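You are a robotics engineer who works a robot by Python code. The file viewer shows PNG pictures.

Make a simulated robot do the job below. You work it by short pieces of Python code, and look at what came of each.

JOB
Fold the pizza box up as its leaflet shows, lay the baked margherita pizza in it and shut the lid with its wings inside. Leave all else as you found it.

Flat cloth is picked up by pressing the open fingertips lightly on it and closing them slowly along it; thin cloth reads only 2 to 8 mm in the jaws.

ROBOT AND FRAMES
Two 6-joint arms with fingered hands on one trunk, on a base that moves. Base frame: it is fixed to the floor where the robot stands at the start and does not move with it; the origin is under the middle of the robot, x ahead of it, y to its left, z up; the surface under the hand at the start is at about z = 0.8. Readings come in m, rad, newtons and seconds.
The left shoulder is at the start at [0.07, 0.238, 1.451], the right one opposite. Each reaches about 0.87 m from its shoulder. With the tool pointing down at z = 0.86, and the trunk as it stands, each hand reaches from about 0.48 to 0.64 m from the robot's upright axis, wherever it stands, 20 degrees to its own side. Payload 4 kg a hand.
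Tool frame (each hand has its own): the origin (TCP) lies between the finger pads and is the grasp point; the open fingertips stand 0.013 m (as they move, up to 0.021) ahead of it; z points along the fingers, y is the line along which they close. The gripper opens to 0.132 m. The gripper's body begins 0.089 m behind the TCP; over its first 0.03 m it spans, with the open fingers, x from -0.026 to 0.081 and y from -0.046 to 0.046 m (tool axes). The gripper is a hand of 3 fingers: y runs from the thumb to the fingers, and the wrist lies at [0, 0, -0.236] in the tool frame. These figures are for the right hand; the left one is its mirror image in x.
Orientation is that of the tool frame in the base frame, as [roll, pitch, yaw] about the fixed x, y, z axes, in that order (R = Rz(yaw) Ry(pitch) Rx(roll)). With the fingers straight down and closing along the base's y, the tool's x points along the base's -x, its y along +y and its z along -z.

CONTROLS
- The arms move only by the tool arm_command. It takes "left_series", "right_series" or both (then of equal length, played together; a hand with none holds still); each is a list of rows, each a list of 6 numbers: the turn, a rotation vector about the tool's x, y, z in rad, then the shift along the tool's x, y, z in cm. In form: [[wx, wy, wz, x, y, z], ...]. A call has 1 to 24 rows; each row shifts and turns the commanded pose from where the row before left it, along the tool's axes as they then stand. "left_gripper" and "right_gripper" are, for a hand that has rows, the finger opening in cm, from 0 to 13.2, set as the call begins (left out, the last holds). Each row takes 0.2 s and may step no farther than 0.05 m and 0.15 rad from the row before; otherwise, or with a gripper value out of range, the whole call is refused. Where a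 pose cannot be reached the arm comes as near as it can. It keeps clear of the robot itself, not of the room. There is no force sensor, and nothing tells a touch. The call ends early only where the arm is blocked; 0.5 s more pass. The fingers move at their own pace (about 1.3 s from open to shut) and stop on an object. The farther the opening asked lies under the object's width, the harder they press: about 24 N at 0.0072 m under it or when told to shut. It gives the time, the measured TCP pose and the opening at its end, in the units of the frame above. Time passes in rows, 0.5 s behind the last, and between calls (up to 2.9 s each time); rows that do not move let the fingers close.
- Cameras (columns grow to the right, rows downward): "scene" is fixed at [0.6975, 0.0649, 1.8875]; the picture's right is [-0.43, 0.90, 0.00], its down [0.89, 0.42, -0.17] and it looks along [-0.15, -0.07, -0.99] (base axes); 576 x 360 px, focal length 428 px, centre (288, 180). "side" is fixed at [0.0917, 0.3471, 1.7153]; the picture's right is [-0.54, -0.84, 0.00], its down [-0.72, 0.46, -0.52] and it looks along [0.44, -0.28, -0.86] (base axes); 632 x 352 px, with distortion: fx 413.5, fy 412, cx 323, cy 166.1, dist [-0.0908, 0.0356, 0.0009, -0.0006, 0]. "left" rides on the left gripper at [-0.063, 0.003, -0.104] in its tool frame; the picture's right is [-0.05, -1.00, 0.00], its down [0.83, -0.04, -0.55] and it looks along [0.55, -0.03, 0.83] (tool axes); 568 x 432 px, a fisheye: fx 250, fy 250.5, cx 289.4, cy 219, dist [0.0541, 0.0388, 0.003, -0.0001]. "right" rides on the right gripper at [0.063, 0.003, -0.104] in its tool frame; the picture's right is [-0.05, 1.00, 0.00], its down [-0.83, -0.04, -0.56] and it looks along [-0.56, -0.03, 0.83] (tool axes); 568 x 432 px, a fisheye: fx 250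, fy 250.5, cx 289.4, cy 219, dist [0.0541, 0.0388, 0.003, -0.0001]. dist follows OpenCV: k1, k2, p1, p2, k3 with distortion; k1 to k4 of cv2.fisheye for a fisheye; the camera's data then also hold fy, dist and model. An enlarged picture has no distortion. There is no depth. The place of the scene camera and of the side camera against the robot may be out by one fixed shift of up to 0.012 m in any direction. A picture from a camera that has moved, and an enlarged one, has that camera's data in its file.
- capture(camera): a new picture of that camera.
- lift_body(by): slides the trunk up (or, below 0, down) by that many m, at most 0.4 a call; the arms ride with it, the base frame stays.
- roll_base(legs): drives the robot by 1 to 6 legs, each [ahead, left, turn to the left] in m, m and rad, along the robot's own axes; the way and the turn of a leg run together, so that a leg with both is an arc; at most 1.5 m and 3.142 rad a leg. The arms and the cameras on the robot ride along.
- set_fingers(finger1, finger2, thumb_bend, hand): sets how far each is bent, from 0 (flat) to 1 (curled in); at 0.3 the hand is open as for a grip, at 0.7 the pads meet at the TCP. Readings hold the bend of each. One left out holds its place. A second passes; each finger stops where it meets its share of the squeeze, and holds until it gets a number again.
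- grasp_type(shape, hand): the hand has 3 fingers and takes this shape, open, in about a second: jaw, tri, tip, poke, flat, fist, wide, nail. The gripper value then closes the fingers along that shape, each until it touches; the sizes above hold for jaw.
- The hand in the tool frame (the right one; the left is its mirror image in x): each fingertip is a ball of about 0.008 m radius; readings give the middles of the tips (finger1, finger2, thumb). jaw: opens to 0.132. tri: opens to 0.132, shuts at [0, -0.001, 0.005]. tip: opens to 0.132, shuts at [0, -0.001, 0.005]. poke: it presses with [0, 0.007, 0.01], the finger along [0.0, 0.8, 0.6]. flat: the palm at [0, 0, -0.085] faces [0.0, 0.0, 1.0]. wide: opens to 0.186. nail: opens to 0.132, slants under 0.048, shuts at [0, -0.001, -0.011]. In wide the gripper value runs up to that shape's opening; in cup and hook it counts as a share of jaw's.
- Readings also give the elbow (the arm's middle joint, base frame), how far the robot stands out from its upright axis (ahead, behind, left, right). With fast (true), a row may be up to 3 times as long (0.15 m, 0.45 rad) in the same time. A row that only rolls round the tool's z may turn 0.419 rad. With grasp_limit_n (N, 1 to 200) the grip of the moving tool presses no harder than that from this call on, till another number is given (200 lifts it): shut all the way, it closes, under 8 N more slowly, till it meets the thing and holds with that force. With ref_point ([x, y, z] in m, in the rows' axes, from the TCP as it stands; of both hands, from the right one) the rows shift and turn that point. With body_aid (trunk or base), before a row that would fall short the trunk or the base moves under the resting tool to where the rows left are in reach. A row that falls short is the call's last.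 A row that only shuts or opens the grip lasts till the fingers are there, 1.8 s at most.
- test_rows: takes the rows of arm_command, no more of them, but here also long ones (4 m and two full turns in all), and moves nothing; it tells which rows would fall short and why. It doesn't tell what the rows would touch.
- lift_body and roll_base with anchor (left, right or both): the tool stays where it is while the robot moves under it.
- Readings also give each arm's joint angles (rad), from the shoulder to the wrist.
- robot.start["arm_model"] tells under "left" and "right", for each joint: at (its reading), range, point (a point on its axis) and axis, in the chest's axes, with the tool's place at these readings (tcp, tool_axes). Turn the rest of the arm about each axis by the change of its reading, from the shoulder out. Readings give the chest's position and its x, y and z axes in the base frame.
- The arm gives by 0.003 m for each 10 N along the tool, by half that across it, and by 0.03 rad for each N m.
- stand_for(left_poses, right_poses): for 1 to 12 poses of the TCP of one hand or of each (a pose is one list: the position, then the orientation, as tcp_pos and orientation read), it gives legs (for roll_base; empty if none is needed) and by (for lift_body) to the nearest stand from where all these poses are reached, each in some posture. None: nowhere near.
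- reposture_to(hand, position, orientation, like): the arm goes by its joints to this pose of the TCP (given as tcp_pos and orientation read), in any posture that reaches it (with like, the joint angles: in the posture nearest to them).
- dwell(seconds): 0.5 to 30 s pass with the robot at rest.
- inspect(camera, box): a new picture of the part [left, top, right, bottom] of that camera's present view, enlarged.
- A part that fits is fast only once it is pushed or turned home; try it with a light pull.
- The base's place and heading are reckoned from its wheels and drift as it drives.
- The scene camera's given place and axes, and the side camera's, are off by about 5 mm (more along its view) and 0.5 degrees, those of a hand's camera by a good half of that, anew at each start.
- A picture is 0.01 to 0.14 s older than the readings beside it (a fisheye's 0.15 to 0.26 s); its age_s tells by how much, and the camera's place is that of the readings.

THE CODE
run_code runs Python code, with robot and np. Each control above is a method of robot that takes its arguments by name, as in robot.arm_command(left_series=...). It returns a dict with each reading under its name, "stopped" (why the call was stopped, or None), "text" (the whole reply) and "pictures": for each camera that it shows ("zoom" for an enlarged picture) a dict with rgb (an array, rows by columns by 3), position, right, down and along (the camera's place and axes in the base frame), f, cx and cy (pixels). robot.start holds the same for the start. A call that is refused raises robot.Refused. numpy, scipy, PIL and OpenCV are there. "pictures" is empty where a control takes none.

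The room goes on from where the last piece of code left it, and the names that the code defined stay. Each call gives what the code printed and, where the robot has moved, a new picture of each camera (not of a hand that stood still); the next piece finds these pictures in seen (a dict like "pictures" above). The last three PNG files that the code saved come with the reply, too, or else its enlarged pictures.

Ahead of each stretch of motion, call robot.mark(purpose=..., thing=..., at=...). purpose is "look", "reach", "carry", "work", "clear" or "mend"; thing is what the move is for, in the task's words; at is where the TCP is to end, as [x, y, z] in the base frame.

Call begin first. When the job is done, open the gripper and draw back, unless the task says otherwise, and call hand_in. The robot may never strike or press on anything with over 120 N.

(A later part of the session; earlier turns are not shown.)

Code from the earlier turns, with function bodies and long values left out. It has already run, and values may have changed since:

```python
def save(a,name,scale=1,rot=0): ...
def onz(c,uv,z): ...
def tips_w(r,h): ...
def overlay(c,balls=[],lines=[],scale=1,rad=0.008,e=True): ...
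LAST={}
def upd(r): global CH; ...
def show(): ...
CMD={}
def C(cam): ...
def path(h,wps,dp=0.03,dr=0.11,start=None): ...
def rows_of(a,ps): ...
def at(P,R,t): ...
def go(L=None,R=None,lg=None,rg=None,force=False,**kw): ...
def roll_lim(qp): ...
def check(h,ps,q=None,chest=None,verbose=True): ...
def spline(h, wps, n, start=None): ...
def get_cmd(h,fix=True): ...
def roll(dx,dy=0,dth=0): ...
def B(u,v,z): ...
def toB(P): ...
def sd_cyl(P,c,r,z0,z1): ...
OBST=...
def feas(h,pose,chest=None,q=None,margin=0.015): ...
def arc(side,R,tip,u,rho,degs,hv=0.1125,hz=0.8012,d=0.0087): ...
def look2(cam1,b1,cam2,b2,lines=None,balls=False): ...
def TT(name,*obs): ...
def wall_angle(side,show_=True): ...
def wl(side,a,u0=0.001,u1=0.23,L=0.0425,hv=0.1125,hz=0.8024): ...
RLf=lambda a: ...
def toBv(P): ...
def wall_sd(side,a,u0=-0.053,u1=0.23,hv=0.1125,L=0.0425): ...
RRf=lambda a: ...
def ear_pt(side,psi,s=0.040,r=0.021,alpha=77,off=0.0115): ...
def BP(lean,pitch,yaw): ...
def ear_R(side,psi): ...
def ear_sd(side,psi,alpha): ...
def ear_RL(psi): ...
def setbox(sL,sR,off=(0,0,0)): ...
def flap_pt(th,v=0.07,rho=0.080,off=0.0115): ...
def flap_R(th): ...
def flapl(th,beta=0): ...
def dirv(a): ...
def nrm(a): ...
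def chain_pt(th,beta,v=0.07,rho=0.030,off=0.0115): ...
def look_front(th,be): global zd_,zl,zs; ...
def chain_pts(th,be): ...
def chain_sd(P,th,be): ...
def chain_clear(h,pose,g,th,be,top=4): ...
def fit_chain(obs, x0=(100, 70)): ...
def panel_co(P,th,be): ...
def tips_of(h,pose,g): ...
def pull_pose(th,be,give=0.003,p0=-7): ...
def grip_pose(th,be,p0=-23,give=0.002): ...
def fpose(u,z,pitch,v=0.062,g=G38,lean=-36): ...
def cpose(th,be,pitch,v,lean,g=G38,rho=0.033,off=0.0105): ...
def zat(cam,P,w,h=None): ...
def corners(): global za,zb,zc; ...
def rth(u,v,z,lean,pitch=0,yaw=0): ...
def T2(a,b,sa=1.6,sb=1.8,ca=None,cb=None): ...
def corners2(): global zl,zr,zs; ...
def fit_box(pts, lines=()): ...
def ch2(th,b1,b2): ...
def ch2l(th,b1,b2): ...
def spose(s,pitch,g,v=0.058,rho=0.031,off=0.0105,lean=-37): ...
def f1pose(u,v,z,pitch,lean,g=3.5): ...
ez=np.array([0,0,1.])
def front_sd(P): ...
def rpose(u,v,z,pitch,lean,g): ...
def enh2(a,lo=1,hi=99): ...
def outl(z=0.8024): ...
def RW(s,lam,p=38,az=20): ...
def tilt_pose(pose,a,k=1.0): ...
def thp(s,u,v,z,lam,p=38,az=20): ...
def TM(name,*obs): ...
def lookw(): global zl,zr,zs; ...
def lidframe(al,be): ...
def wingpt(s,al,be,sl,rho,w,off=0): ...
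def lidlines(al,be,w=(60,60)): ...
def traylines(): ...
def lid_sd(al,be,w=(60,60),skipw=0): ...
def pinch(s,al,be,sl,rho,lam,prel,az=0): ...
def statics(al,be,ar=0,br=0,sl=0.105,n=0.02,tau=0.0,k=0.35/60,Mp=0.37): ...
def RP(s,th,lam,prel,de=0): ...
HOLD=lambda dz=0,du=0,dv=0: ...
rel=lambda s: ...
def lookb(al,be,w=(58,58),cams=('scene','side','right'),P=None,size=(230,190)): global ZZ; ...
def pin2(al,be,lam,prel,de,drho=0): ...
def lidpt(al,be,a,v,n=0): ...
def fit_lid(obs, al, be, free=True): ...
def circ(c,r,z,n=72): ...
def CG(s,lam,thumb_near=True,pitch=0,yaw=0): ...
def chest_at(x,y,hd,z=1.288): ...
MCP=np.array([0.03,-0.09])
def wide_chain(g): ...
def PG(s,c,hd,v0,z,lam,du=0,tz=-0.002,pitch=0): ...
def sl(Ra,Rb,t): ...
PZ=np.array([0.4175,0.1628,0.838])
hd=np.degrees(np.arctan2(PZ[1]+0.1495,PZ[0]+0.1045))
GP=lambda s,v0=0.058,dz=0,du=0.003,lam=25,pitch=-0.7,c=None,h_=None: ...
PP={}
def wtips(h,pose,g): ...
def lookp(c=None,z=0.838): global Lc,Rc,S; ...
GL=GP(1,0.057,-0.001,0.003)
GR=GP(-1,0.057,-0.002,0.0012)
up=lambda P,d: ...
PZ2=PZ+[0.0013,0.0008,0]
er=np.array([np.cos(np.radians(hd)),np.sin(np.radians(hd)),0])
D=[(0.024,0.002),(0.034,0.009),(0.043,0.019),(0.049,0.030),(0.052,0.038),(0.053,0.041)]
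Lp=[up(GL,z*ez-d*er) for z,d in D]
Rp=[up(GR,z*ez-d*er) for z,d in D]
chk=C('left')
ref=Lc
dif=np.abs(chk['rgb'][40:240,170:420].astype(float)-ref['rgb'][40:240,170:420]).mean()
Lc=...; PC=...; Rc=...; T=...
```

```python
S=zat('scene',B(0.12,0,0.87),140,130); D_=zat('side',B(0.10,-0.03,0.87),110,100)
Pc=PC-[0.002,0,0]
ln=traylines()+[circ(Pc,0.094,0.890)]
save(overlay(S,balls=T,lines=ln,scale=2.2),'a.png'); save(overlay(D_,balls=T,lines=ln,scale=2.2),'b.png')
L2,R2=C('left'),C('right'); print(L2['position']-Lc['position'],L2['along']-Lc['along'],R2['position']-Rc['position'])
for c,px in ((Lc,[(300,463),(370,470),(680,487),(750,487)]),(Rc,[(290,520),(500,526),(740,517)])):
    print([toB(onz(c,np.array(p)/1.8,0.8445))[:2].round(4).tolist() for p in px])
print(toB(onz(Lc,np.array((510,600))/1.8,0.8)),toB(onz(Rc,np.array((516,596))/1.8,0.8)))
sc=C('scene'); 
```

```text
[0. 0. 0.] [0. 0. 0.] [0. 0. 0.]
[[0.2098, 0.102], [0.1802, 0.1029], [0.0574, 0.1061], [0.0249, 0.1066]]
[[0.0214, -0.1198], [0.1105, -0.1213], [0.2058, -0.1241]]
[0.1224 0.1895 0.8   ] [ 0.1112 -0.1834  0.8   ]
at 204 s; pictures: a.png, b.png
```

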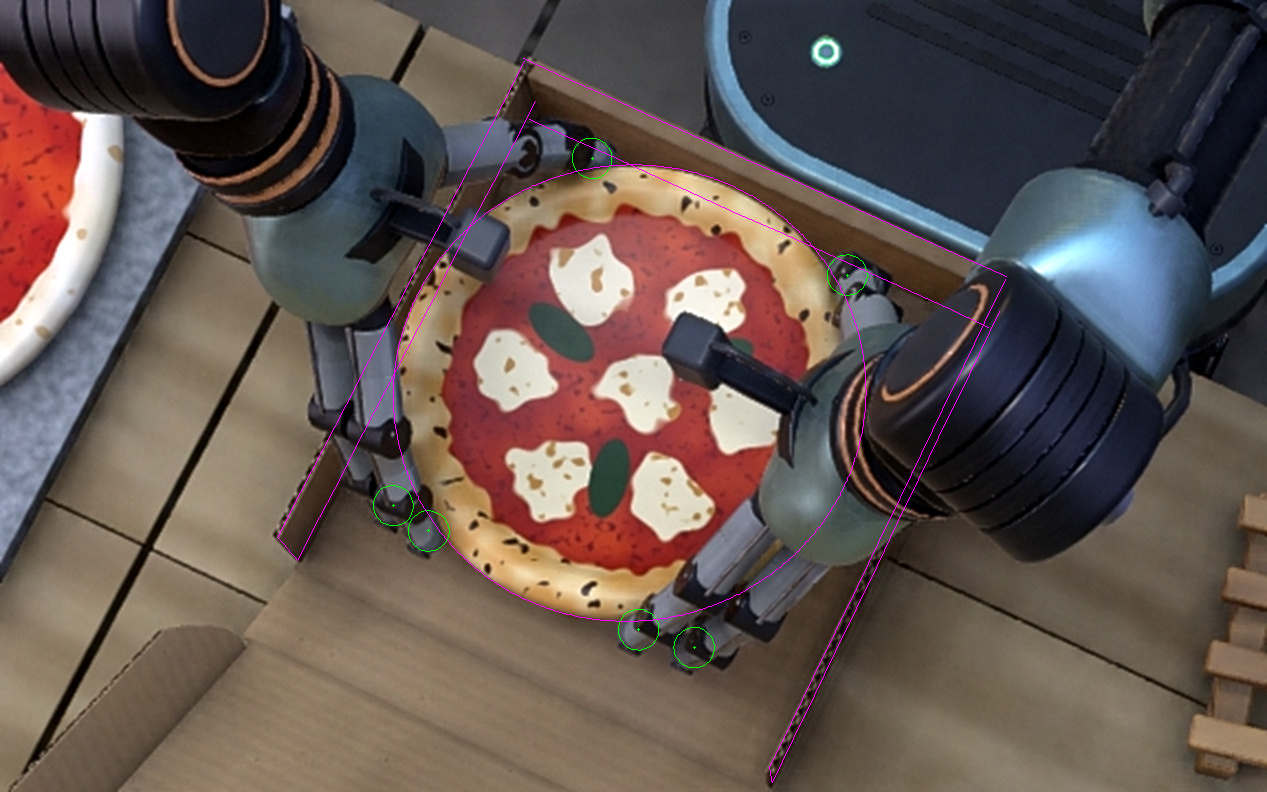

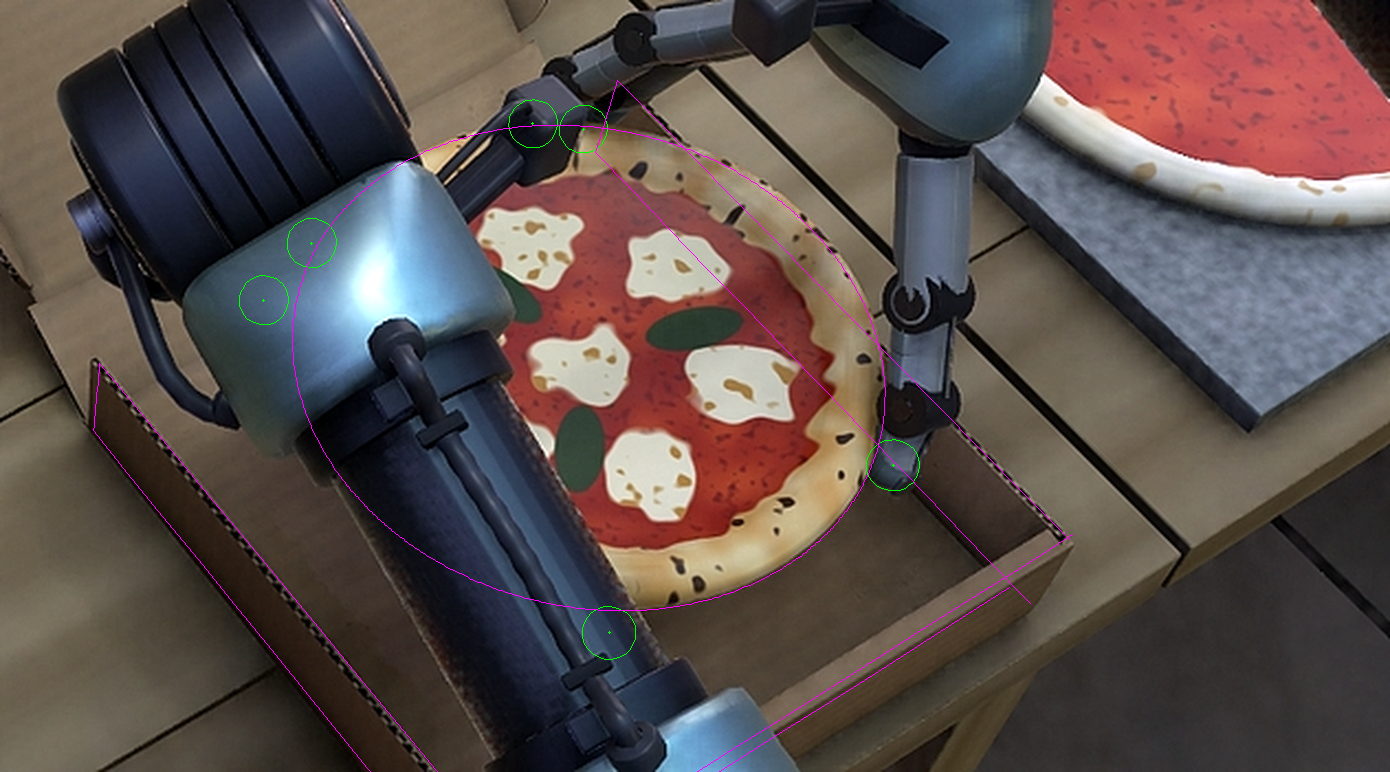

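```python
HL,HR=CMD['left'],CMD['right']
sq=np.array([0,0.0007,0]); off=np.array([-0.0005,-0.0012,0])
D=[0.005,0.014,0.027,0.040,0.051,0.058,0.0615]
Lp=[up(HL,-d*ez+(off-sq)*min(1,d/0.03)) for d in D]; Rp=[up(HR,-d*ez+(off+sq)*min(1,d/0.03)) for d in D]
check('left',Lp);check('right',Rp)
robot.mark(purpose='carry',thing='baked margherita pizza, into the box',at=(HL[0]-0.073*ez).tolist())
go(L=Lp,R=Rp); show()
def lookin(zc):
    global Lc,Rc,S,T
    T=list(tips_w(LAST,'left'))+list(tips_w(LAST,'right'))
    Lc,Rc=C('left'),C('right'); S=zat('scene',B(0.12,0,0.83),140,130); ln=traylines()+[circ(B(0.121,0,0),0.094,zc)]
    save(overlay(Lc,lines=ln,scale=1.8),'a.png');save(overlay(Rc,lines=ln,scale=1.8),'b.png');save(overlay(S,balls=T,lines=ln,scale=2),'c.png')
    print((toBv(np.array(T))-[0,0,0.8024]).round(4))
lookin(0.8285)
```

```text
left n 7 jmargin 0.20 body 0.039 elbow 1.13 err 0.0000 jump 0.04 bad [] q [ 0.54 -0.17  0.    1.13  0.29 -1.65  0.12]
right n 7 jmargin 0.20 body 0.034 elbow 1.15 err 0.0000 jump 0.04 bad [] q [ 0.53 -0.17  0.    1.15  0.29 -1.65  0.12]
left [ 0.4642 -0.0906  0.822 ] gap 0.1451 wide  err(mm) [-0.7  0.9 -0.7] rot 0.002 
   q [0.529, -0.175, 0.0, 1.155, 0.284, -1.658, 0.117] 
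   tips [[0.5464, -0.1012, 0.8254], [0.5427, -0.0801, 0.8146], [0.3806, -0.0908, 0.8237]] 
   tool [[-0.0119, 0.0821, 0.0007], [0.0118, 0.0787, 0.0016], [0.0, -0.0836, -0.0007]]
right [ 0.4638 -0.2046  0.8215] gap 0.1453 wide  err(mm) [-0.7 -0.1 -0.5] rot 0.002 
   q [0.52, -0.169, 0.0, 1.166, 0.288, -1.66, 0.119] 
   tips [[0.5476, -0.1933, 0.8251], [0.5427, -0.2137, 0.8137], [0.3814, -0.2046, 0.8241]] 
   tool [[0.012, 0.0838, 0.0004], [-0.0113, 0.079, 0.0022], [0.0009, -0.0824, -0.0012]]
chest [-0.103, -0.1505, 1.2878] base [-0.1088, -0.148, 0.005] t 206.1
[[ 0.2052  0.0458  0.023 ]
 [ 0.2016  0.0669  0.0122]
 [ 0.0394  0.0572  0.0213]
 [ 0.2057 -0.0463  0.0227]
 [ 0.2007 -0.0667  0.0113]
 [ 0.0395 -0.0565  0.0217]]
at 206 s; pictures: scene, right, left, side, a.png, b.png, c.png
```

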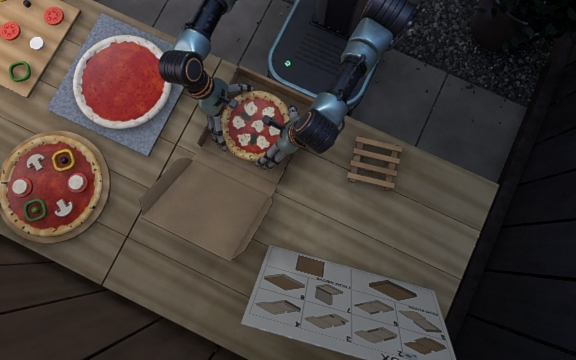

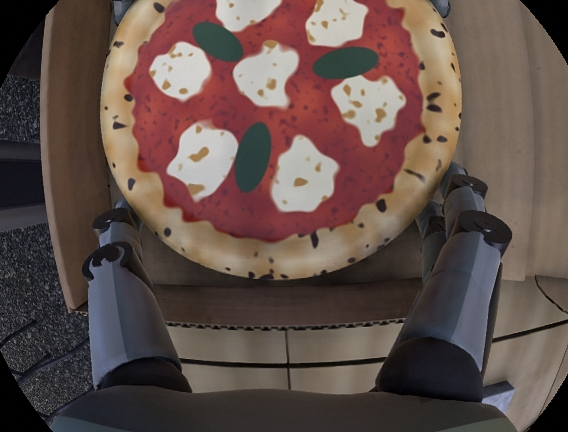

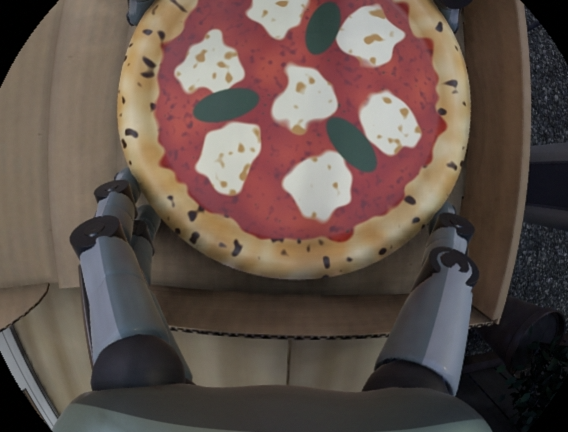

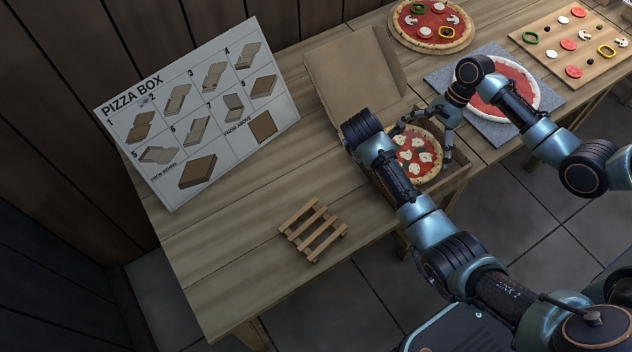

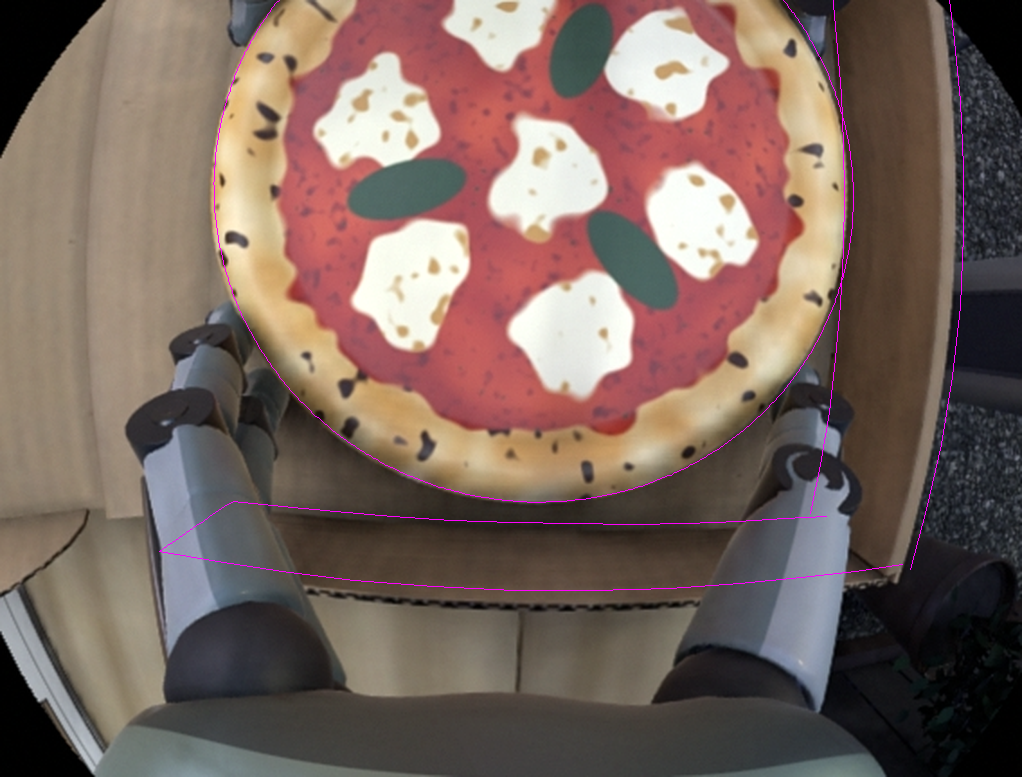

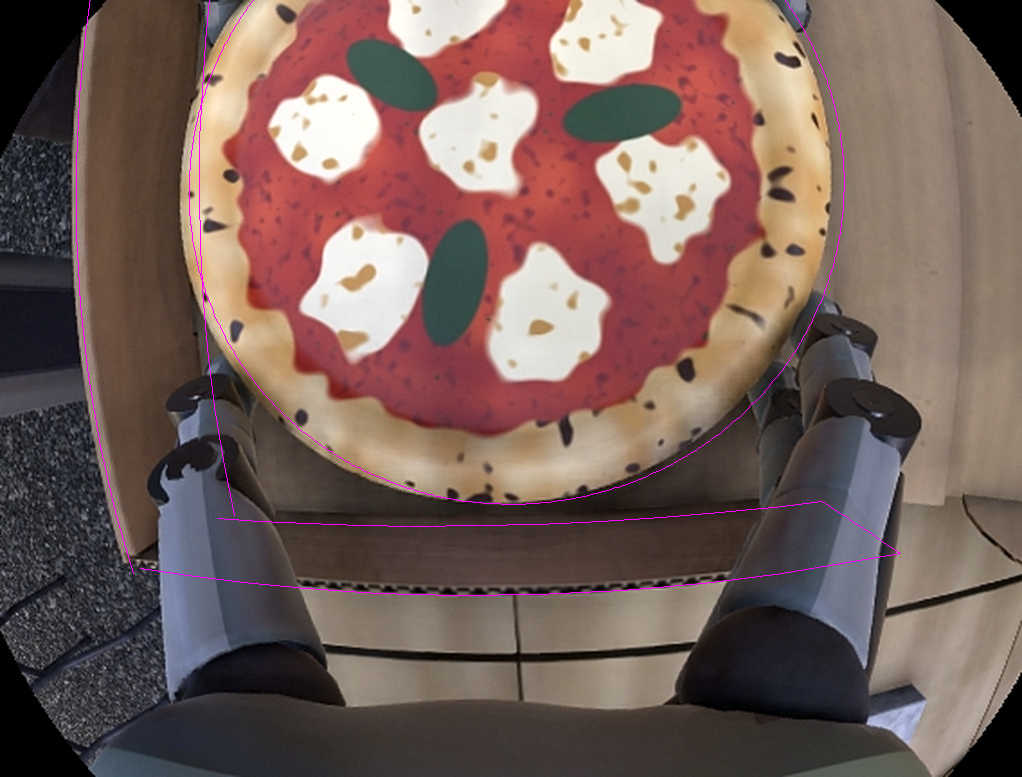

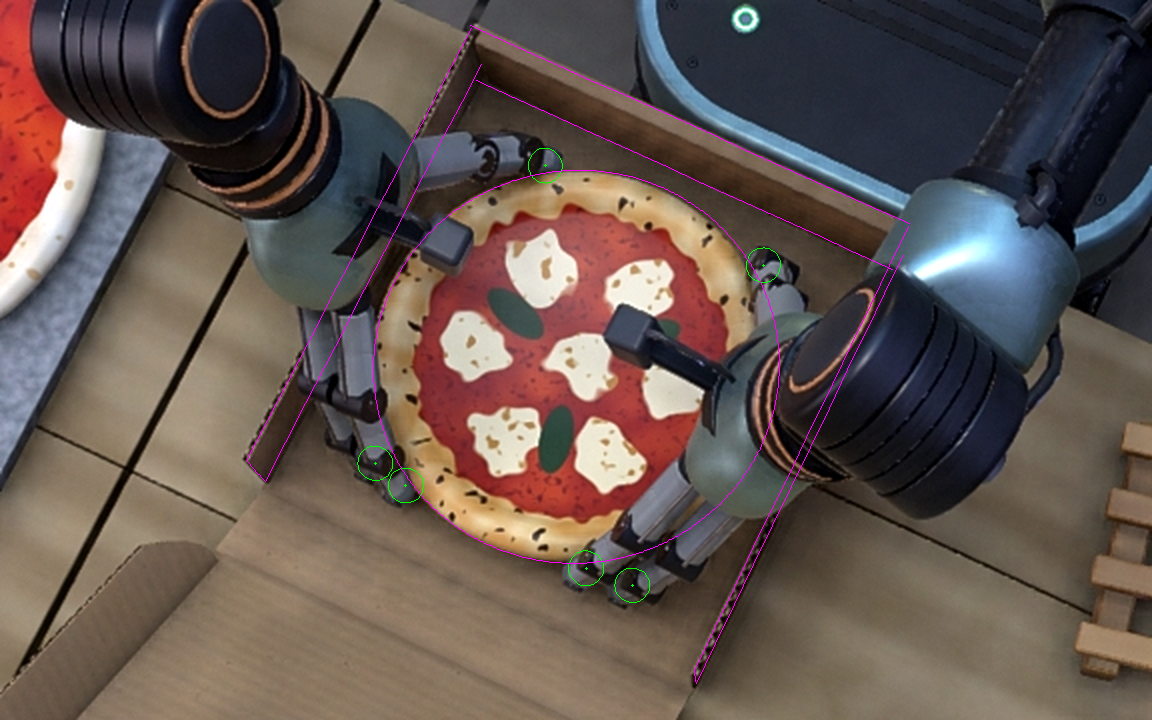

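```python
for h in ('left','right'): upd(robot.set_fingers(finger2=0.02,hand=h))
print((toBv(np.array(list(tips_w(LAST,'left'))+list(tips_w(LAST,'right'))))-[0,0,0.8024]).round(4))
chk=C('left'); dif=np.abs(chk['rgb'][40:240,170:420].astype(float)-Lc['rgb'][40:240,170:420]).mean(); print('picture change',dif)
for h in ('left','right'): get_cmd(h,fix=False)
zmin=min(tips_w(LAST,h)[:,2].min() for h in ('left','right')); dz=zmin-0.8024-0.0095; print(dz)
HL,HR=CMD['left'],CMD['right']; o_=np.array([0,0.001,0])
go(L=[up(HL,o_*f-dz*f*ez) for f in (0.45,0.8,1)],R=[up(HR,o_*f-dz*f*ez) for f in (0.45,0.8,1)]); show(); lookin(0.815)
```

```text
[[ 0.2062  0.046   0.0234]
 [ 0.2198  0.071   0.0206]
 [ 0.0394  0.0573  0.0214]
 [ 0.2058 -0.0464  0.0242]
 [ 0.2194 -0.0716  0.0202]
 [ 0.039  -0.0574  0.0211]]
picture change 3.2270866666666667
left robot cmd - mine (mm) [-0.  -0.1 -0.1] rot [ 0.0001  0.     -0.0004]
right robot cmd - mine (mm) [-0.4  0.3 -0.3] rot [0.0002 0.     0.0001]
0.010717089926128584
left [ 0.4639 -0.09    0.8128] gap 0.1518 fingers  err(mm) [-1.   0.5  0.9] rot 0.002 
   q [0.527, -0.171, 0.0, 1.124, 0.288, -1.628, 0.106] 
   tips [[0.5471, -0.1003, 0.8166], [0.5605, -0.0753, 0.8138], [0.3803, -0.0902, 0.8146]] 
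   tool [[-0.0119, 0.0831, 0.0], [0.0119, 0.0967, -0.0081], [0.0, -0.0836, -0.0007]]
right [ 0.4646 -0.2043  0.8104] gap 0.1528 fingers  err(mm) [ 0.1 -0.8 -0.9] rot 0.002 
   q [0.52, -0.168, 0.0, 1.133, 0.288, -1.628, 0.106] 
   tips [[0.5484, -0.1932, 0.8154], [0.5634, -0.2186, 0.8131], [0.3816, -0.2052, 0.8123]] 
   tool [[0.0122, 0.0838, -0.001], [-0.0119, 0.0987, -0.0098], [0.0, -0.083, -0.001]]
chest [-0.1029, -0.1505, 1.2878] base [-0.1088, -0.148, 0.005] t 209.1
[[ 0.2059  0.0466  0.0142]
 [ 0.2195  0.0716  0.0114]
 [ 0.0391  0.0579  0.0122]
 [ 0.2065 -0.0462  0.013 ]
 [ 0.2214 -0.0718  0.0107]
 [ 0.0397 -0.0572  0.0099]]
at 209 s; pictures: scene, right, left, side, a.png, b.png, c.png
```

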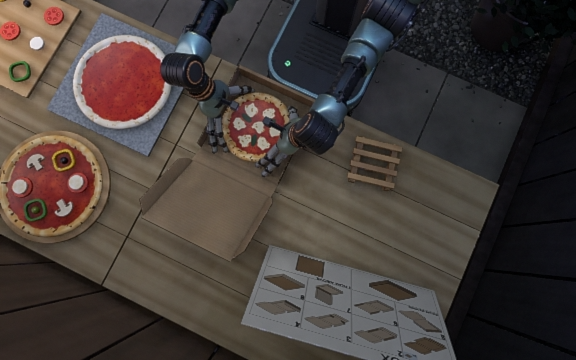

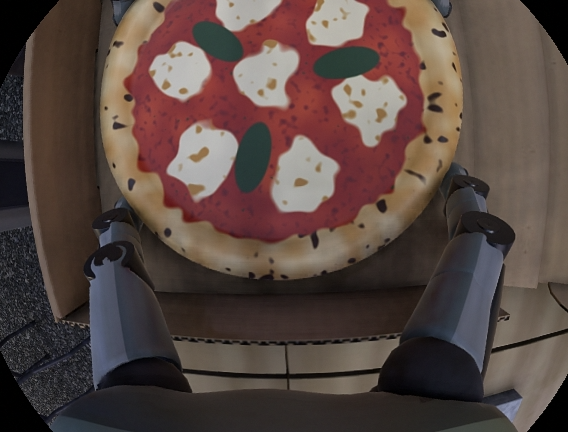

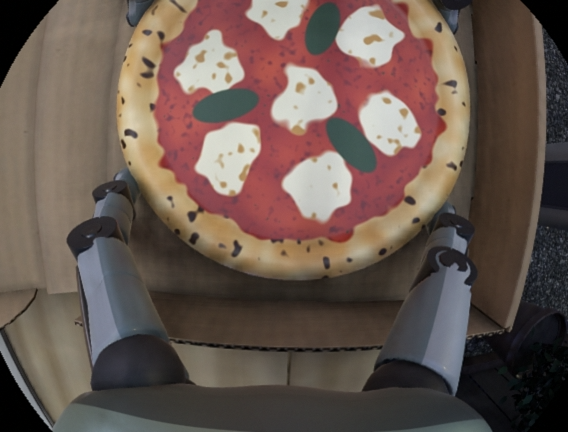

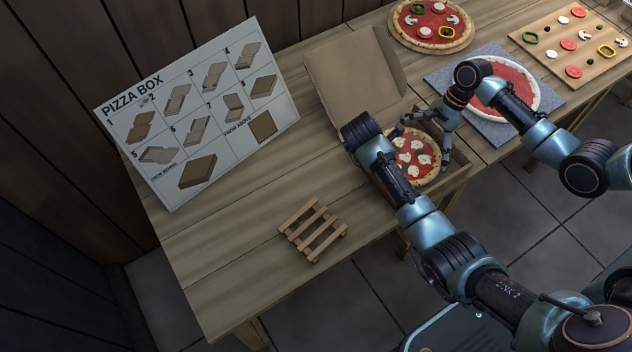

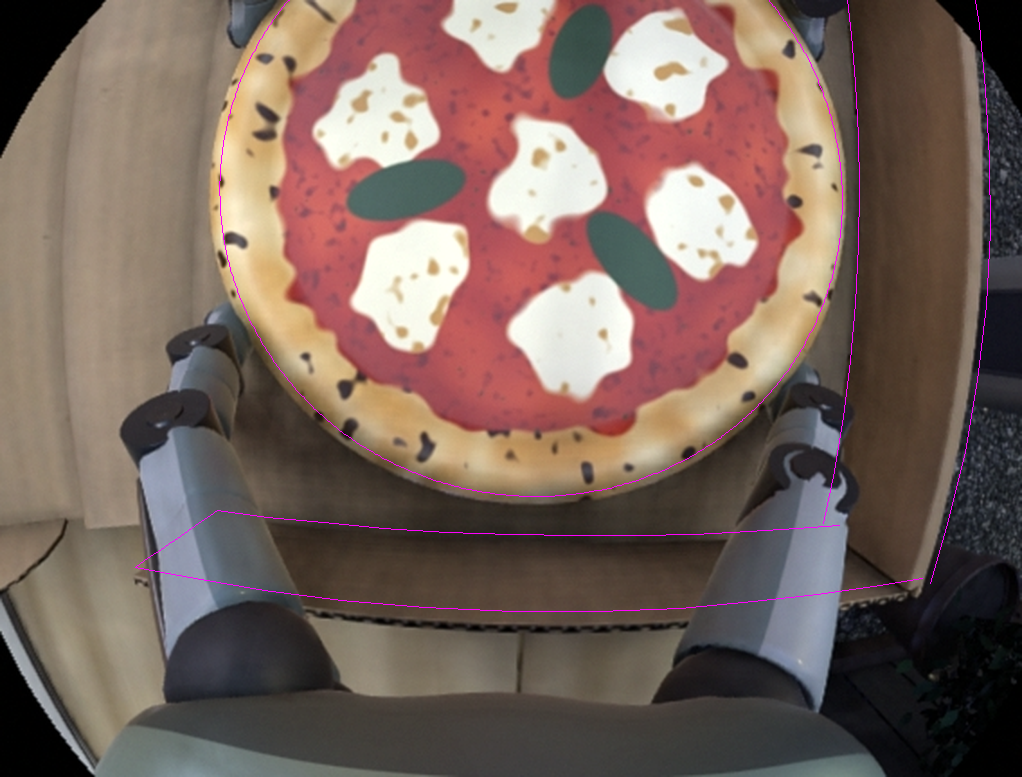

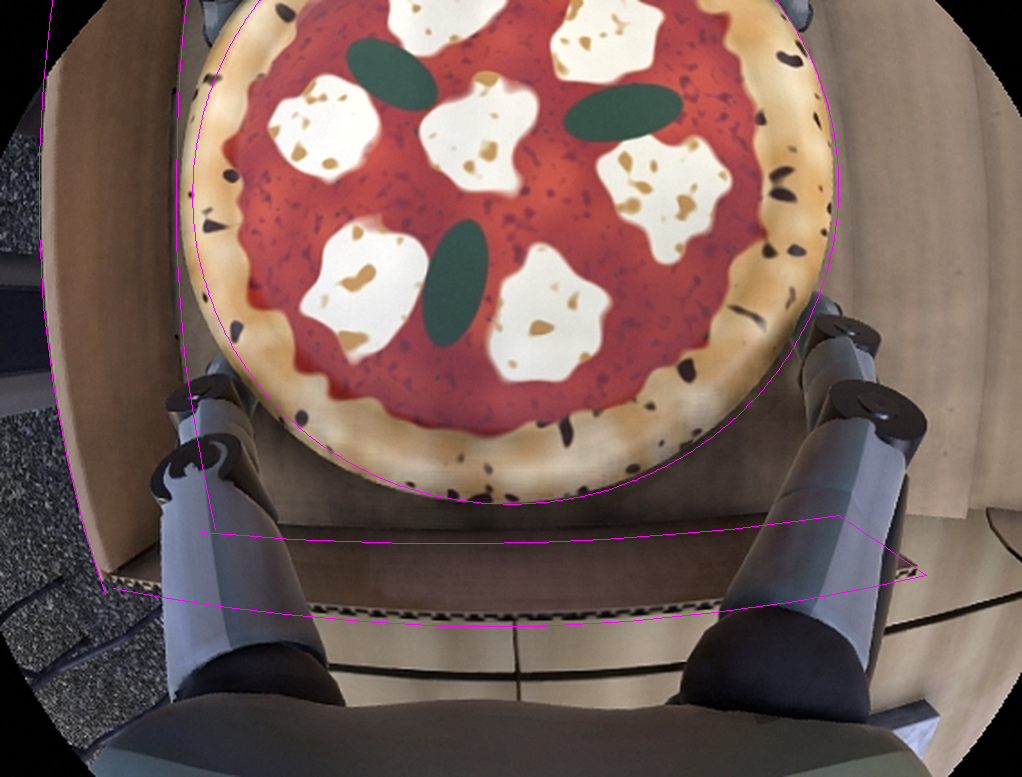

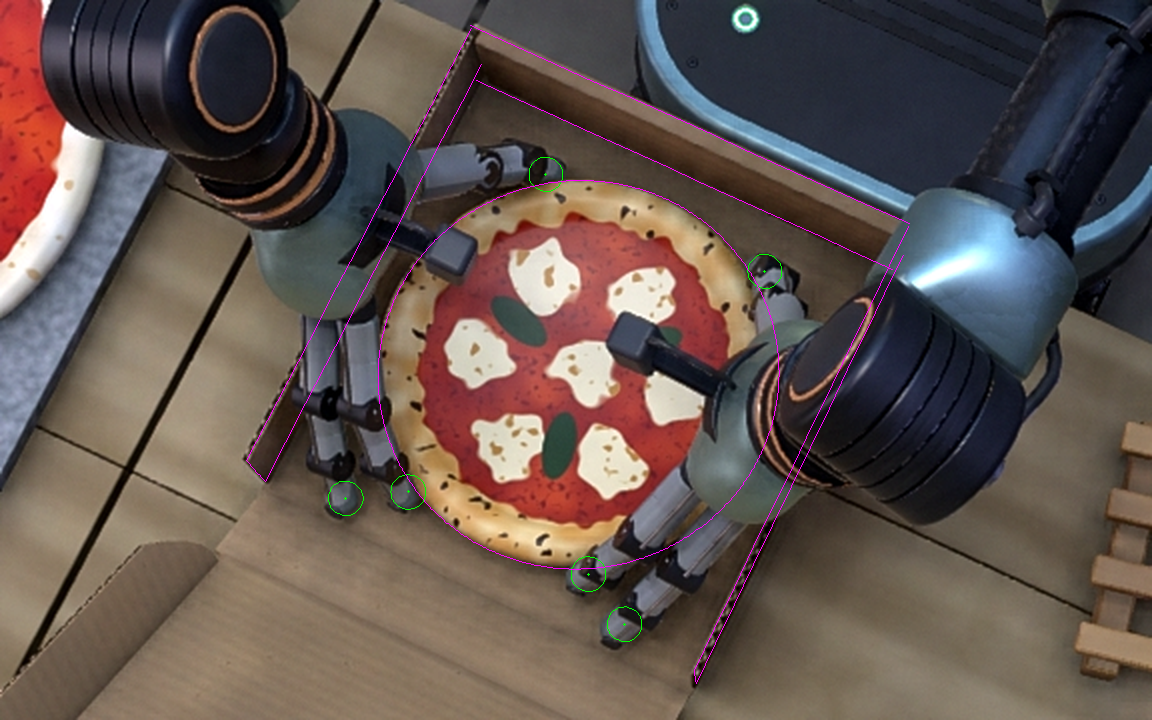

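```python
HL,HR=CMD['left'],CMD['right']
D=[(0,0),(0,0),(0.002,0.001),(0.012,0.004),(0.03,0.010),(0.05,0.018),(0.066,0.027)]
Lp=[up(HL,[0.002*min(1,z/0.012),y,z]) for z,y in D]; Rp=[up(HR,[0.002*min(1,z/0.012),-y,z]) for z,y in D]
check('left',Lp);check('right',Rp)
robot.mark(purpose='clear',thing='baked margherita pizza',at=Lp[-1][0].tolist())
go(L=Lp,R=Rp,lg=17.4,rg=17.4,grasp_limit_n=200); show(); lookin(0.8105)
```

```text
left n 7 jmargin 0.19 body 0.052 elbow 1.09 err 0.0000 jump 0.06 bad [] q [ 0.57 -0.13  0.    1.28  0.34 -1.81  0.16]
right n 7 jmargin 0.19 body 0.050 elbow 1.10 err 0.0000 jump 0.06 bad [] q [ 0.56 -0.12  0.    1.29  0.34 -1.81  0.16]
left [ 0.4666 -0.0632  0.8795] gap 0.1725 wide  err(mm) [-0.3  0.3  1.6] rot 0.004 
   q [0.552, -0.127, 0.0, 1.306, 0.339, -1.827, 0.161] 
   tips [[0.5618, -0.0705, 0.8905], [0.5606, -0.0485, 0.8804], [0.3698, -0.0601, 0.8908]] 
   tool [[-0.0123, 0.095, -0.0077], [0.0119, 0.0941, -0.0078], [-0.0009, -0.0969, -0.0107]]
right [ 0.4652 -0.2309  0.8782] gap 0.1741 wide  err(mm) [-1.3 -0.4  0.9] rot 0.002 
   q [0.543, -0.127, 0.0, 1.319, 0.337, -1.831, 0.161] 
   tips [[0.5615, -0.2231, 0.8888], [0.5599, -0.2442, 0.8791], [0.3689, -0.236, 0.8891]] 
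   tool [[0.0115, 0.0962, -0.0077], [-0.0117, 0.0946, -0.0077], [0.0, -0.0965, -0.0107]]
chest [-0.1031, -0.1505, 1.2878] base [-0.1088, -0.148, 0.005] t 211.9
[[ 0.2207  0.0764  0.0881]
 [ 0.2197  0.0983  0.078 ]
 [ 0.0288  0.088   0.0884]
 [ 0.2194 -0.0763  0.0864]
 [ 0.2177 -0.0974  0.0767]
 [ 0.0267 -0.0878  0.0867]]
at 212 s; pictures: scene, right, left, side, a.png, b.png, c.png
```

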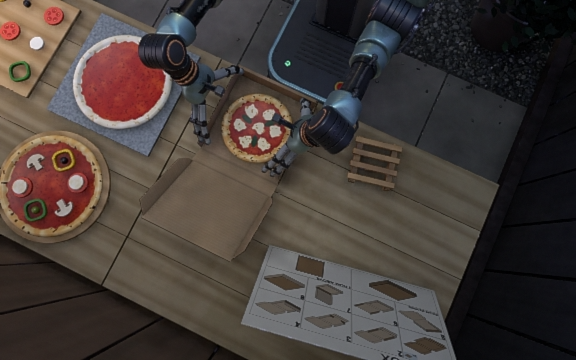

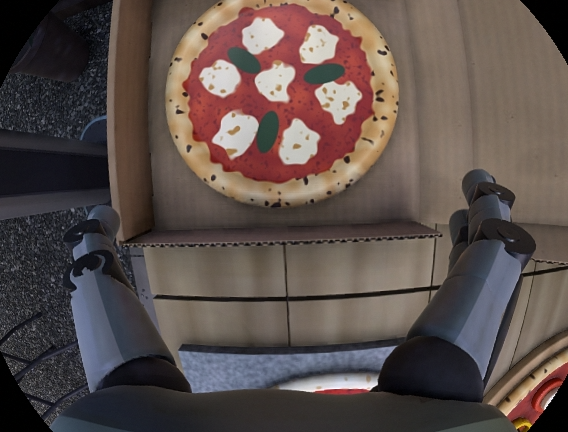

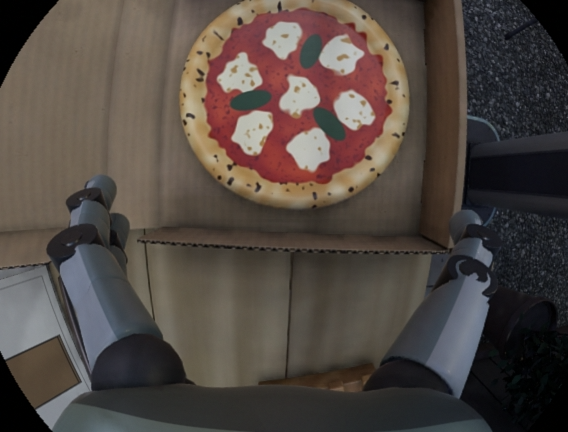

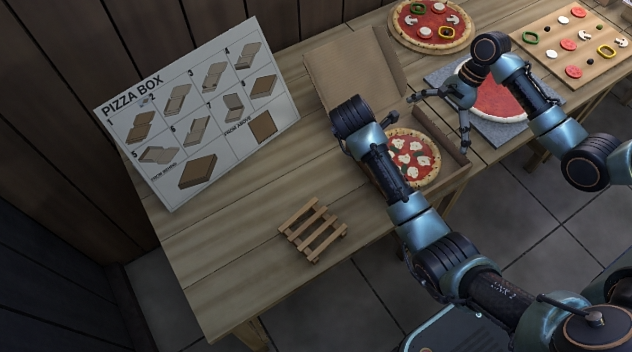

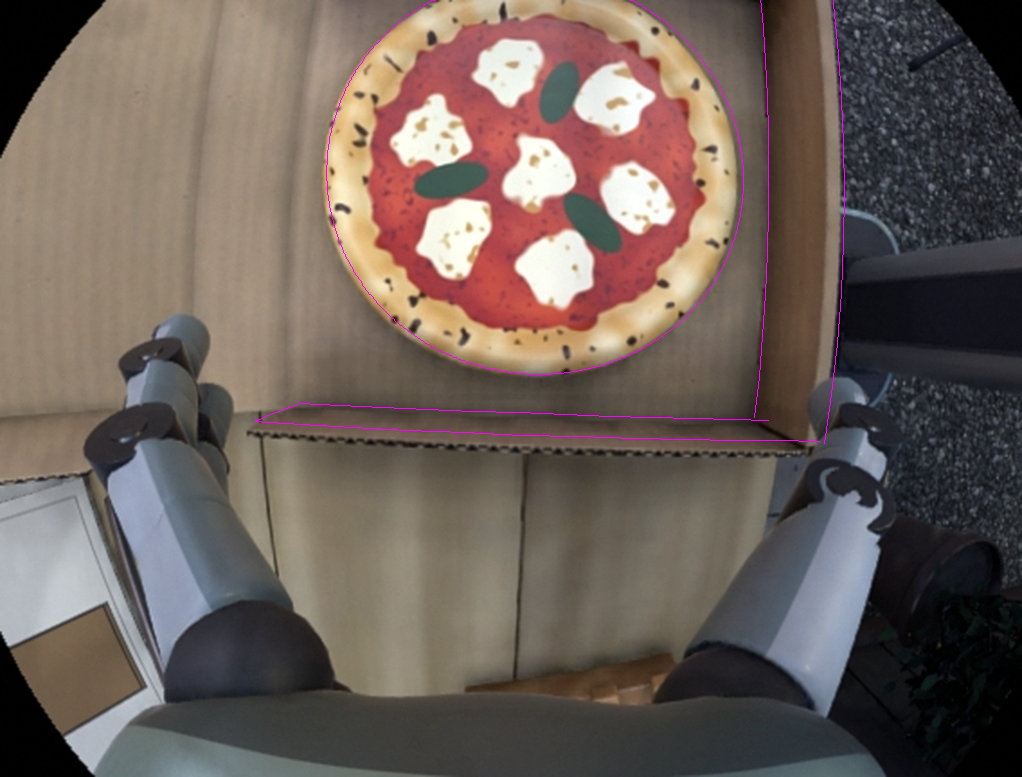

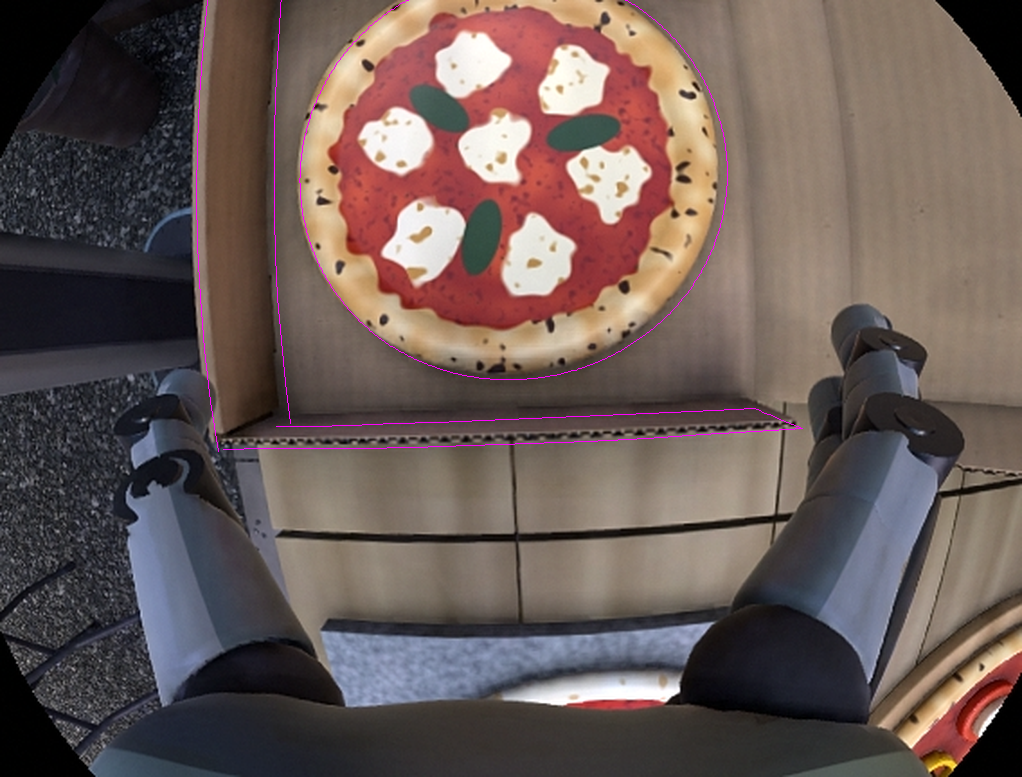

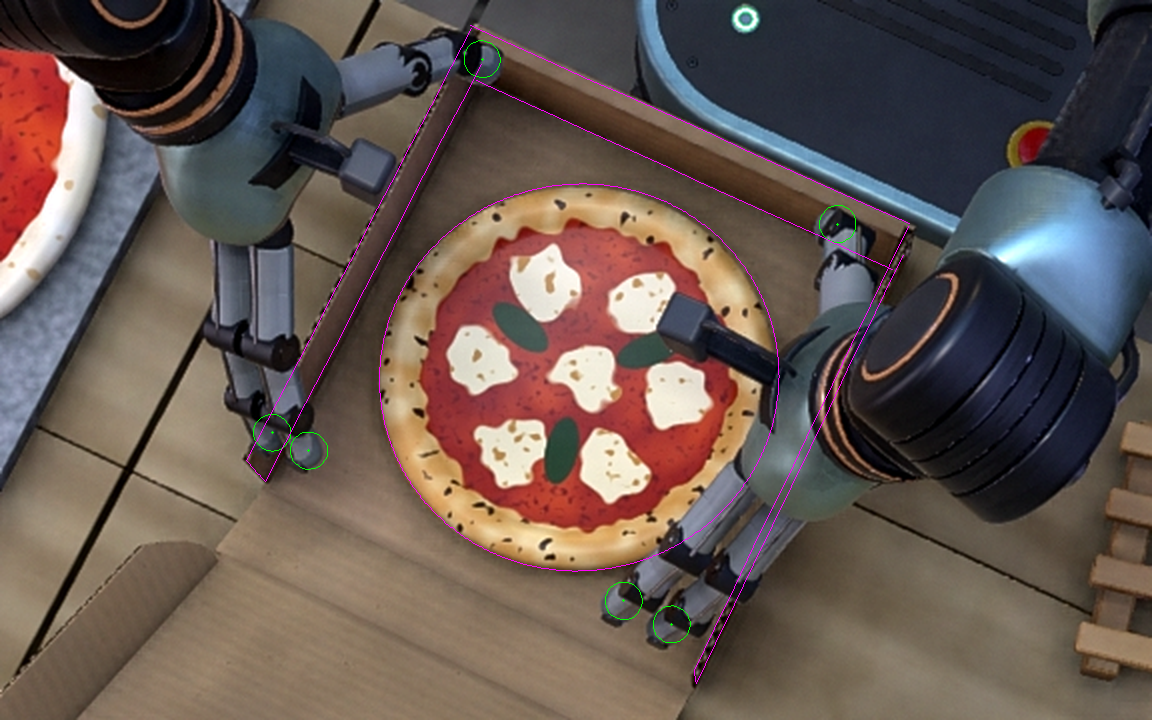

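```python
DR=np.array([-0.0005,0.002,0])
def jaw_spheres(h,pose,gt,gf):
    m=1 if h=='right' else -1; S=[]
    for x,s,r0,nm,g in ((0.012,1,0.008,'f1',gf),(-0.012,1,0.008,'f2',gf),(0,-1,0.009,'th',gt)):
        ch=list(wide_chain(g))+[MCP]
        for i in range(3):
            for t in (0,0.33,0.67):
                q=ch[i]+(ch[i+1]-ch[i])*t; S.append((m*x,s*q[0],q[1],r0+0.0012*(i+t),nm+'_%d'%i))
    for z in (-0.108,-0.125):
        for y in (-0.02,0,0.02): S.append((0,y,z,0.028,'body'))
    for z in (-0.15,-0.18): S.append((0,0,z,0.038,'neck'))
    S.append((0,0,-0.236,0.055,'wrist')); S.append((m*0.068,0.003,-0.11,0.017,'cam'));S.append((m*0.045,0,-0.115,0.01,'cam'))
    for z in (-0.11,-0.13): S.append((-m*0.035,0,z,0.016,'block'))
    return np.array([s[:3] for s in S])@pose[1].T+pose[0],np.array([s[3] for s in S]),[s[4] for s in S]
GO=11.5; tj=np.array([0,-wide_chain(GO)[0][0]-0.001,wide_chain(GO)[0][1]-0.0015]); print(tj)
def cl(s,al,be,sl_,rho,w,off,lam,p,az): return at(wingpt(s,al,be,sl_,rho,w,off)+DR,RW(s,lam,p,az),tj)
def rep(s,a,gf=GO,w=None):
    h='left' if s>0 else 'right'; p=cl(s,*a); ok,q=feas(h,p,q=[0.4,0,0,1.3,0.7,-1.0,-1.7]); P,r_,nm=jaw_spheres(h,(p[0]-DR,p[1]),GO,gf)
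    o=[]
    for k,f in (('lid',lid_sd(a[0],a[1],(a[4],a[4]))),('wall',OBST['wallL' if s>0 else 'wallR']),('front',OBST['flap']),('leaf',OBST['leaflet']),('stone',OBST['stone']),('table',OBST['table'])):
        d=f(P)-r_
        if k=='lid': d[18]=1
        if d.min()<0.04: o.append('%s %.0f %s'%(k,d.min()*1000,nm[d.argmin()]))
    vmin=(s*toBv(P)[:,1]-r_).min(); d_=p[1].T@np.array([0,-s,0])
    print(h[0],'th',round(a[0]+a[1]),ok,np.round(q,2),'body %.2f'%(q[1]+roll_lim(q[0])),'vmin %.3f'%vmin,'ventral %.0f side %.0f'%(np.degrees(np.arctan2(d_[1],d_[2])),np.degrees(np.arcsin(abs(d_[0])))),o)
for a in [(35,3.7,0.145,0.018,58,0.014,52,62,10),(35,3.7,0.145,0.018,58,0.014,52,55,10),(35,3.7,0.145,0.015,95,0.005,52,60,10),(55,13,0.145,0.015,95,0.005,55,58,10),(75,20,0.143,0.015,95,0.005,58,52,12),(88,24,0.142,0.015,95,0.005,58,46,14),(93,32,0.141,0.016,95,0.005,58,40,16),(93,48,0.141,0.017,95,0.005,58,32,18),(93,62,0.141,0.017,95,0.005,55,26,20)]:
    rep(1,a)
rep(-1,(35,3.7,0.145,0.018,58,0.014,52,60,10)); rep(-1,(93,62,0.141,0.017,95,0.005,55,26,20))
for lam in (28,34,40):
  for p_,az in ((10,20),(20,20),(20,30),(30,30)):
    print(lam,p_,az,end=' '); rep(1,(93,72,0.141,0.017,95,0.005,lam,p_,az),gf=-1)
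```

```text
[ 0.     -0.0663  0.0068]
l th 39 True [ 0.65 -0.06  0.    0.89  1.19 -0.47 -1.95] body 0.19 vmin 0.033 ventral 53 side 40 ['lid 1 th_1']
l th 39 True [ 0.72 -0.03  0.    0.84  1.13 -0.61 -1.87] body 0.24 vmin 0.034 ventral 49 side 36 ['lid 2 th_1']
l th 39 True [ 0.65 -0.09  0.    0.93  1.07 -0.51 -1.85] body 0.16 vmin 0.016 ventral 52 side 39 ['lid -3 th_0']
l th 68 True [ 0.4  -0.1   0.    1.48  0.78 -0.73 -1.44] body 0.08 vmin 0.021 ventral 48 side 40 ['lid -3 th_0']
l th 95 True [ 0.21 -0.04  0.    1.79  0.86 -0.9  -1.38] body 0.12 vmin 0.027 ventral 41 side 37 ['lid -2 th_0']
l th 112 True [ 0.1   0.03  0.    1.91  0.97 -0.99 -1.41] body 0.19 vmin 0.029 ventral 37 side 32 ['lid -2 th_0']
l th 125 True [ 0.05  0.09  0.    1.93  1.08 -1.06 -1.48] body 0.25 vmin 0.030 ventral 35 side 26 ['lid -2 th_0']
l th 141 True [ 0.03  0.15  0.    1.88  1.19 -1.15 -1.57] body 0.31 vmin 0.032 ventral 32 side 18 ['lid -2 th_0']
l th 155 True [ 0.04  0.15  0.    1.83  1.17 -1.25 -1.66] body 0.31 vmin 0.029 ventral 33 side 11 ['lid -2 th_0', 'wall 35 th_0']
r th 39 True [ 0.67 -0.06  0.    0.88  1.16 -0.51 -1.91] body 0.20 vmin 0.033 ventral 51 side 39 ['lid 1 th_1']
r th 155 True [ 0.04  0.14  0.    1.83  1.16 -1.26 -1.66] body 0.30 vmin 0.029 ventral 33 side 10 ['lid -2 th_0', 'wall 35 th_0']
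28 10 20 l th 165 False [ 0.26 -0.19  0.    1.76  0.36 -1.8  -1.73] body -0.03 vmin 0.041 ventral 58 side 12 ['lid -7 f1_0', 'wall 10 th_0']
28 20 20 l th 165 False [ 0.12 -0.19  0.    1.88  0.4  -1.63 -1.75] body -0.03 vmin 0.042 ventral 57 side 7 ['lid -9 f1_0', 'wall 10 th_0']
28 20 30 l th 165 True [ 0.1  -0.12  0.    1.88  0.51 -1.62 -1.9 ] body 0.03 vmin 0.045 ventral 52 side 14 ['lid -10 f1_0', 'wall 10 th_0']
28 30 30 l th 165 True [-0.02 -0.1   0.    1.94  0.61 -1.41 -1.94] body 0.06 vmin 0.046 ventral 51 side 8 ['lid -8 f1_1', 'wall 10 th_0']
34 10 20 l th 165 True [ 0.25 -0.1   0.    1.75  0.55 -1.76 -1.68] body 0.05 vmin 0.045 ventral 53 side 10 ['lid -7 f1_0', 'wall 10 th_0']
34 20 20 l th 165 True [ 0.12 -0.1   0.    1.86  0.58 -1.58 -1.7 ] body 0.06 vmin 0.046 ventral 52 side 4 ['lid -8 f1_0', 'wall 10 th_0']
34 20 30 l th 165 True [ 0.09 -0.04  0.    1.86  0.69 -1.56 -1.87] body 0.12 vmin 0.049 ventral 47 side 11 ['lid -9 f1_0', 'wall 10 th_0']
34 30 30 l th 165 True [-0.03 -0.02  0.    1.91  0.78 -1.34 -1.91] body 0.14 vmin 0.050 ventral 46 side 4 ['lid -8 f1_0', 'wall 10 th_0']
40 10 20 l th 165 True [ 0.24 -0.02  0.    1.73  0.73 -1.7  -1.66] body 0.13 vmin 0.049 ventral 47 side 8 ['lid -3 th_0', 'wall 10 th_0']
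40 20 20 l th 165 True [ 0.11 -0.01  0.    1.84  0.76 -1.51 -1.67] body 0.14 vmin 0.051 ventral 46 side 1 ['lid -3 th_0', 'wall 10 th_0']
40 20 30 l th 165 True [ 0.08  0.04  0.    1.83  0.86 -1.49 -1.85] body 0.20 vmin 0.053 ventral 42 side 8 ['lid -9 f1_0', 'wall 10 th_0']
40 30 30 l th 165 True [-0.04  0.05  0.    1.88  0.94 -1.27 -1.91] body 0.21 vmin 0.055 ventral 42 side 0 ['lid -9 f1_0', 'wall 10 th_0']
at 212 s; pictures: none, as the robot has not moved
```

```python
def clear2(h,ps,gs,ab=(35,3.7),w=58,other=None):
    best={}; O=dict(OBST); O['lid']=lid_sd(*ab,(w,w)); O['pizza']=lambda P:sd_cyl(P,B(0.121,0,0)[:2],0.095,0.8,0.82); O['trivet']=lambda P:sd_cyl(P,np.array([0.418,0.163]),0.09,0.8,0.83)
    for i,p in enumerate(ps):
        g=gs[min(i,len(gs)-1)]; g=g if hasattr(g,'__len__') else (g,g)
        P,r_,nm=jaw_spheres(h,(p[0]-DR,p[1]),*g); D={k:f(P)-r_ for k,f in O.items()}
        D['centre']=(1 if h=='left' else -1)*toBv(P)[:,1]-r_
        for k,d in D.items():
            j=d.argmin()
            if k not in best or d[j]<best[k][0]: best[k]=(d[j],i,nm[j])
    print(h,{k:'%.0fmm@%d %s'%(v[0]*1000,v[1],v[2]) for k,v in best.items() if v[0]<0.06})
S,D_=zat('scene',B(0.33,0,0.88),200),zat('side',B(0.33,0,0.88),200)
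save(overlay(S,lines=traylines()+lidlines(35,3.7,(58,58)),scale=2),'a.png');save(overlay(D_,lines=traylines()+lidlines(35,3.7,(58,58)),scale=2),'b.png')
for h,s in (('left',1),('right',-1)):
    p0,R0=CMD[h]; pre=cl(s,35,3.7,0.143,0.020,58,0.024,57,60,10); near=cl(s,35,3.7,0.145,0.016,58,0.015,57,60,10)
    m1=(B(0.17,s*0.118,0.915)+DR,sl(R0,pre[1],0.3)); m2=(B(0.27,s*0.118,0.965)+DR,sl(R0,pre[1],0.72))
    PP[h]=spline(h,[m1,m2,pre],19); PP[h]+=path(h,[(*near,2)],start=pre)
    check(h,PP[h]); clear2(h,PP[h],[16,14,12,11.5]); rw=rows_of(CMD[h],PP[h]); print(max(np.linalg.norm(r[3:]) for r in rw),max(np.linalg.norm(r[:3]) for r in rw),toB(pre[0]))
```

```text
left n 21 jmargin 0.21 body 0.074 elbow 0.83 err 0.0000 jump 0.38 bad [] q [ 0.68 -0.04  0.    0.84  1.34 -0.51 -2.  ]
left {'pizza': '50mm@2 th_0', 'leaflet': '52mm@18 th_0', 'wallL': '20mm@2 th_0', 'flap': '39mm@0 th_0', 'lid': '3mm@20 th_1', 'centre': '42mm@20 f1_0'}
1.8863549564945303 0.09507671450384399 [0.3602 0.1088 0.9746]
right n 21 jmargin 0.21 body 0.066 elbow 0.84 err 0.0000 jump 0.38 bad [] q [ 0.68 -0.04  0.    0.84  1.33 -0.51 -2.  ]
right {'pizza': '50mm@2 th_0', 'wallR': '20mm@2 th_0', 'flap': '38mm@0 th_0', 'lid': '3mm@20 th_1', 'centre': '42mm@20 f1_0'}
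1.8865603345597186 0.09504801023431 [ 0.3602 -0.1048  0.9746]
at 212 s; pictures: a.png, b.png
```

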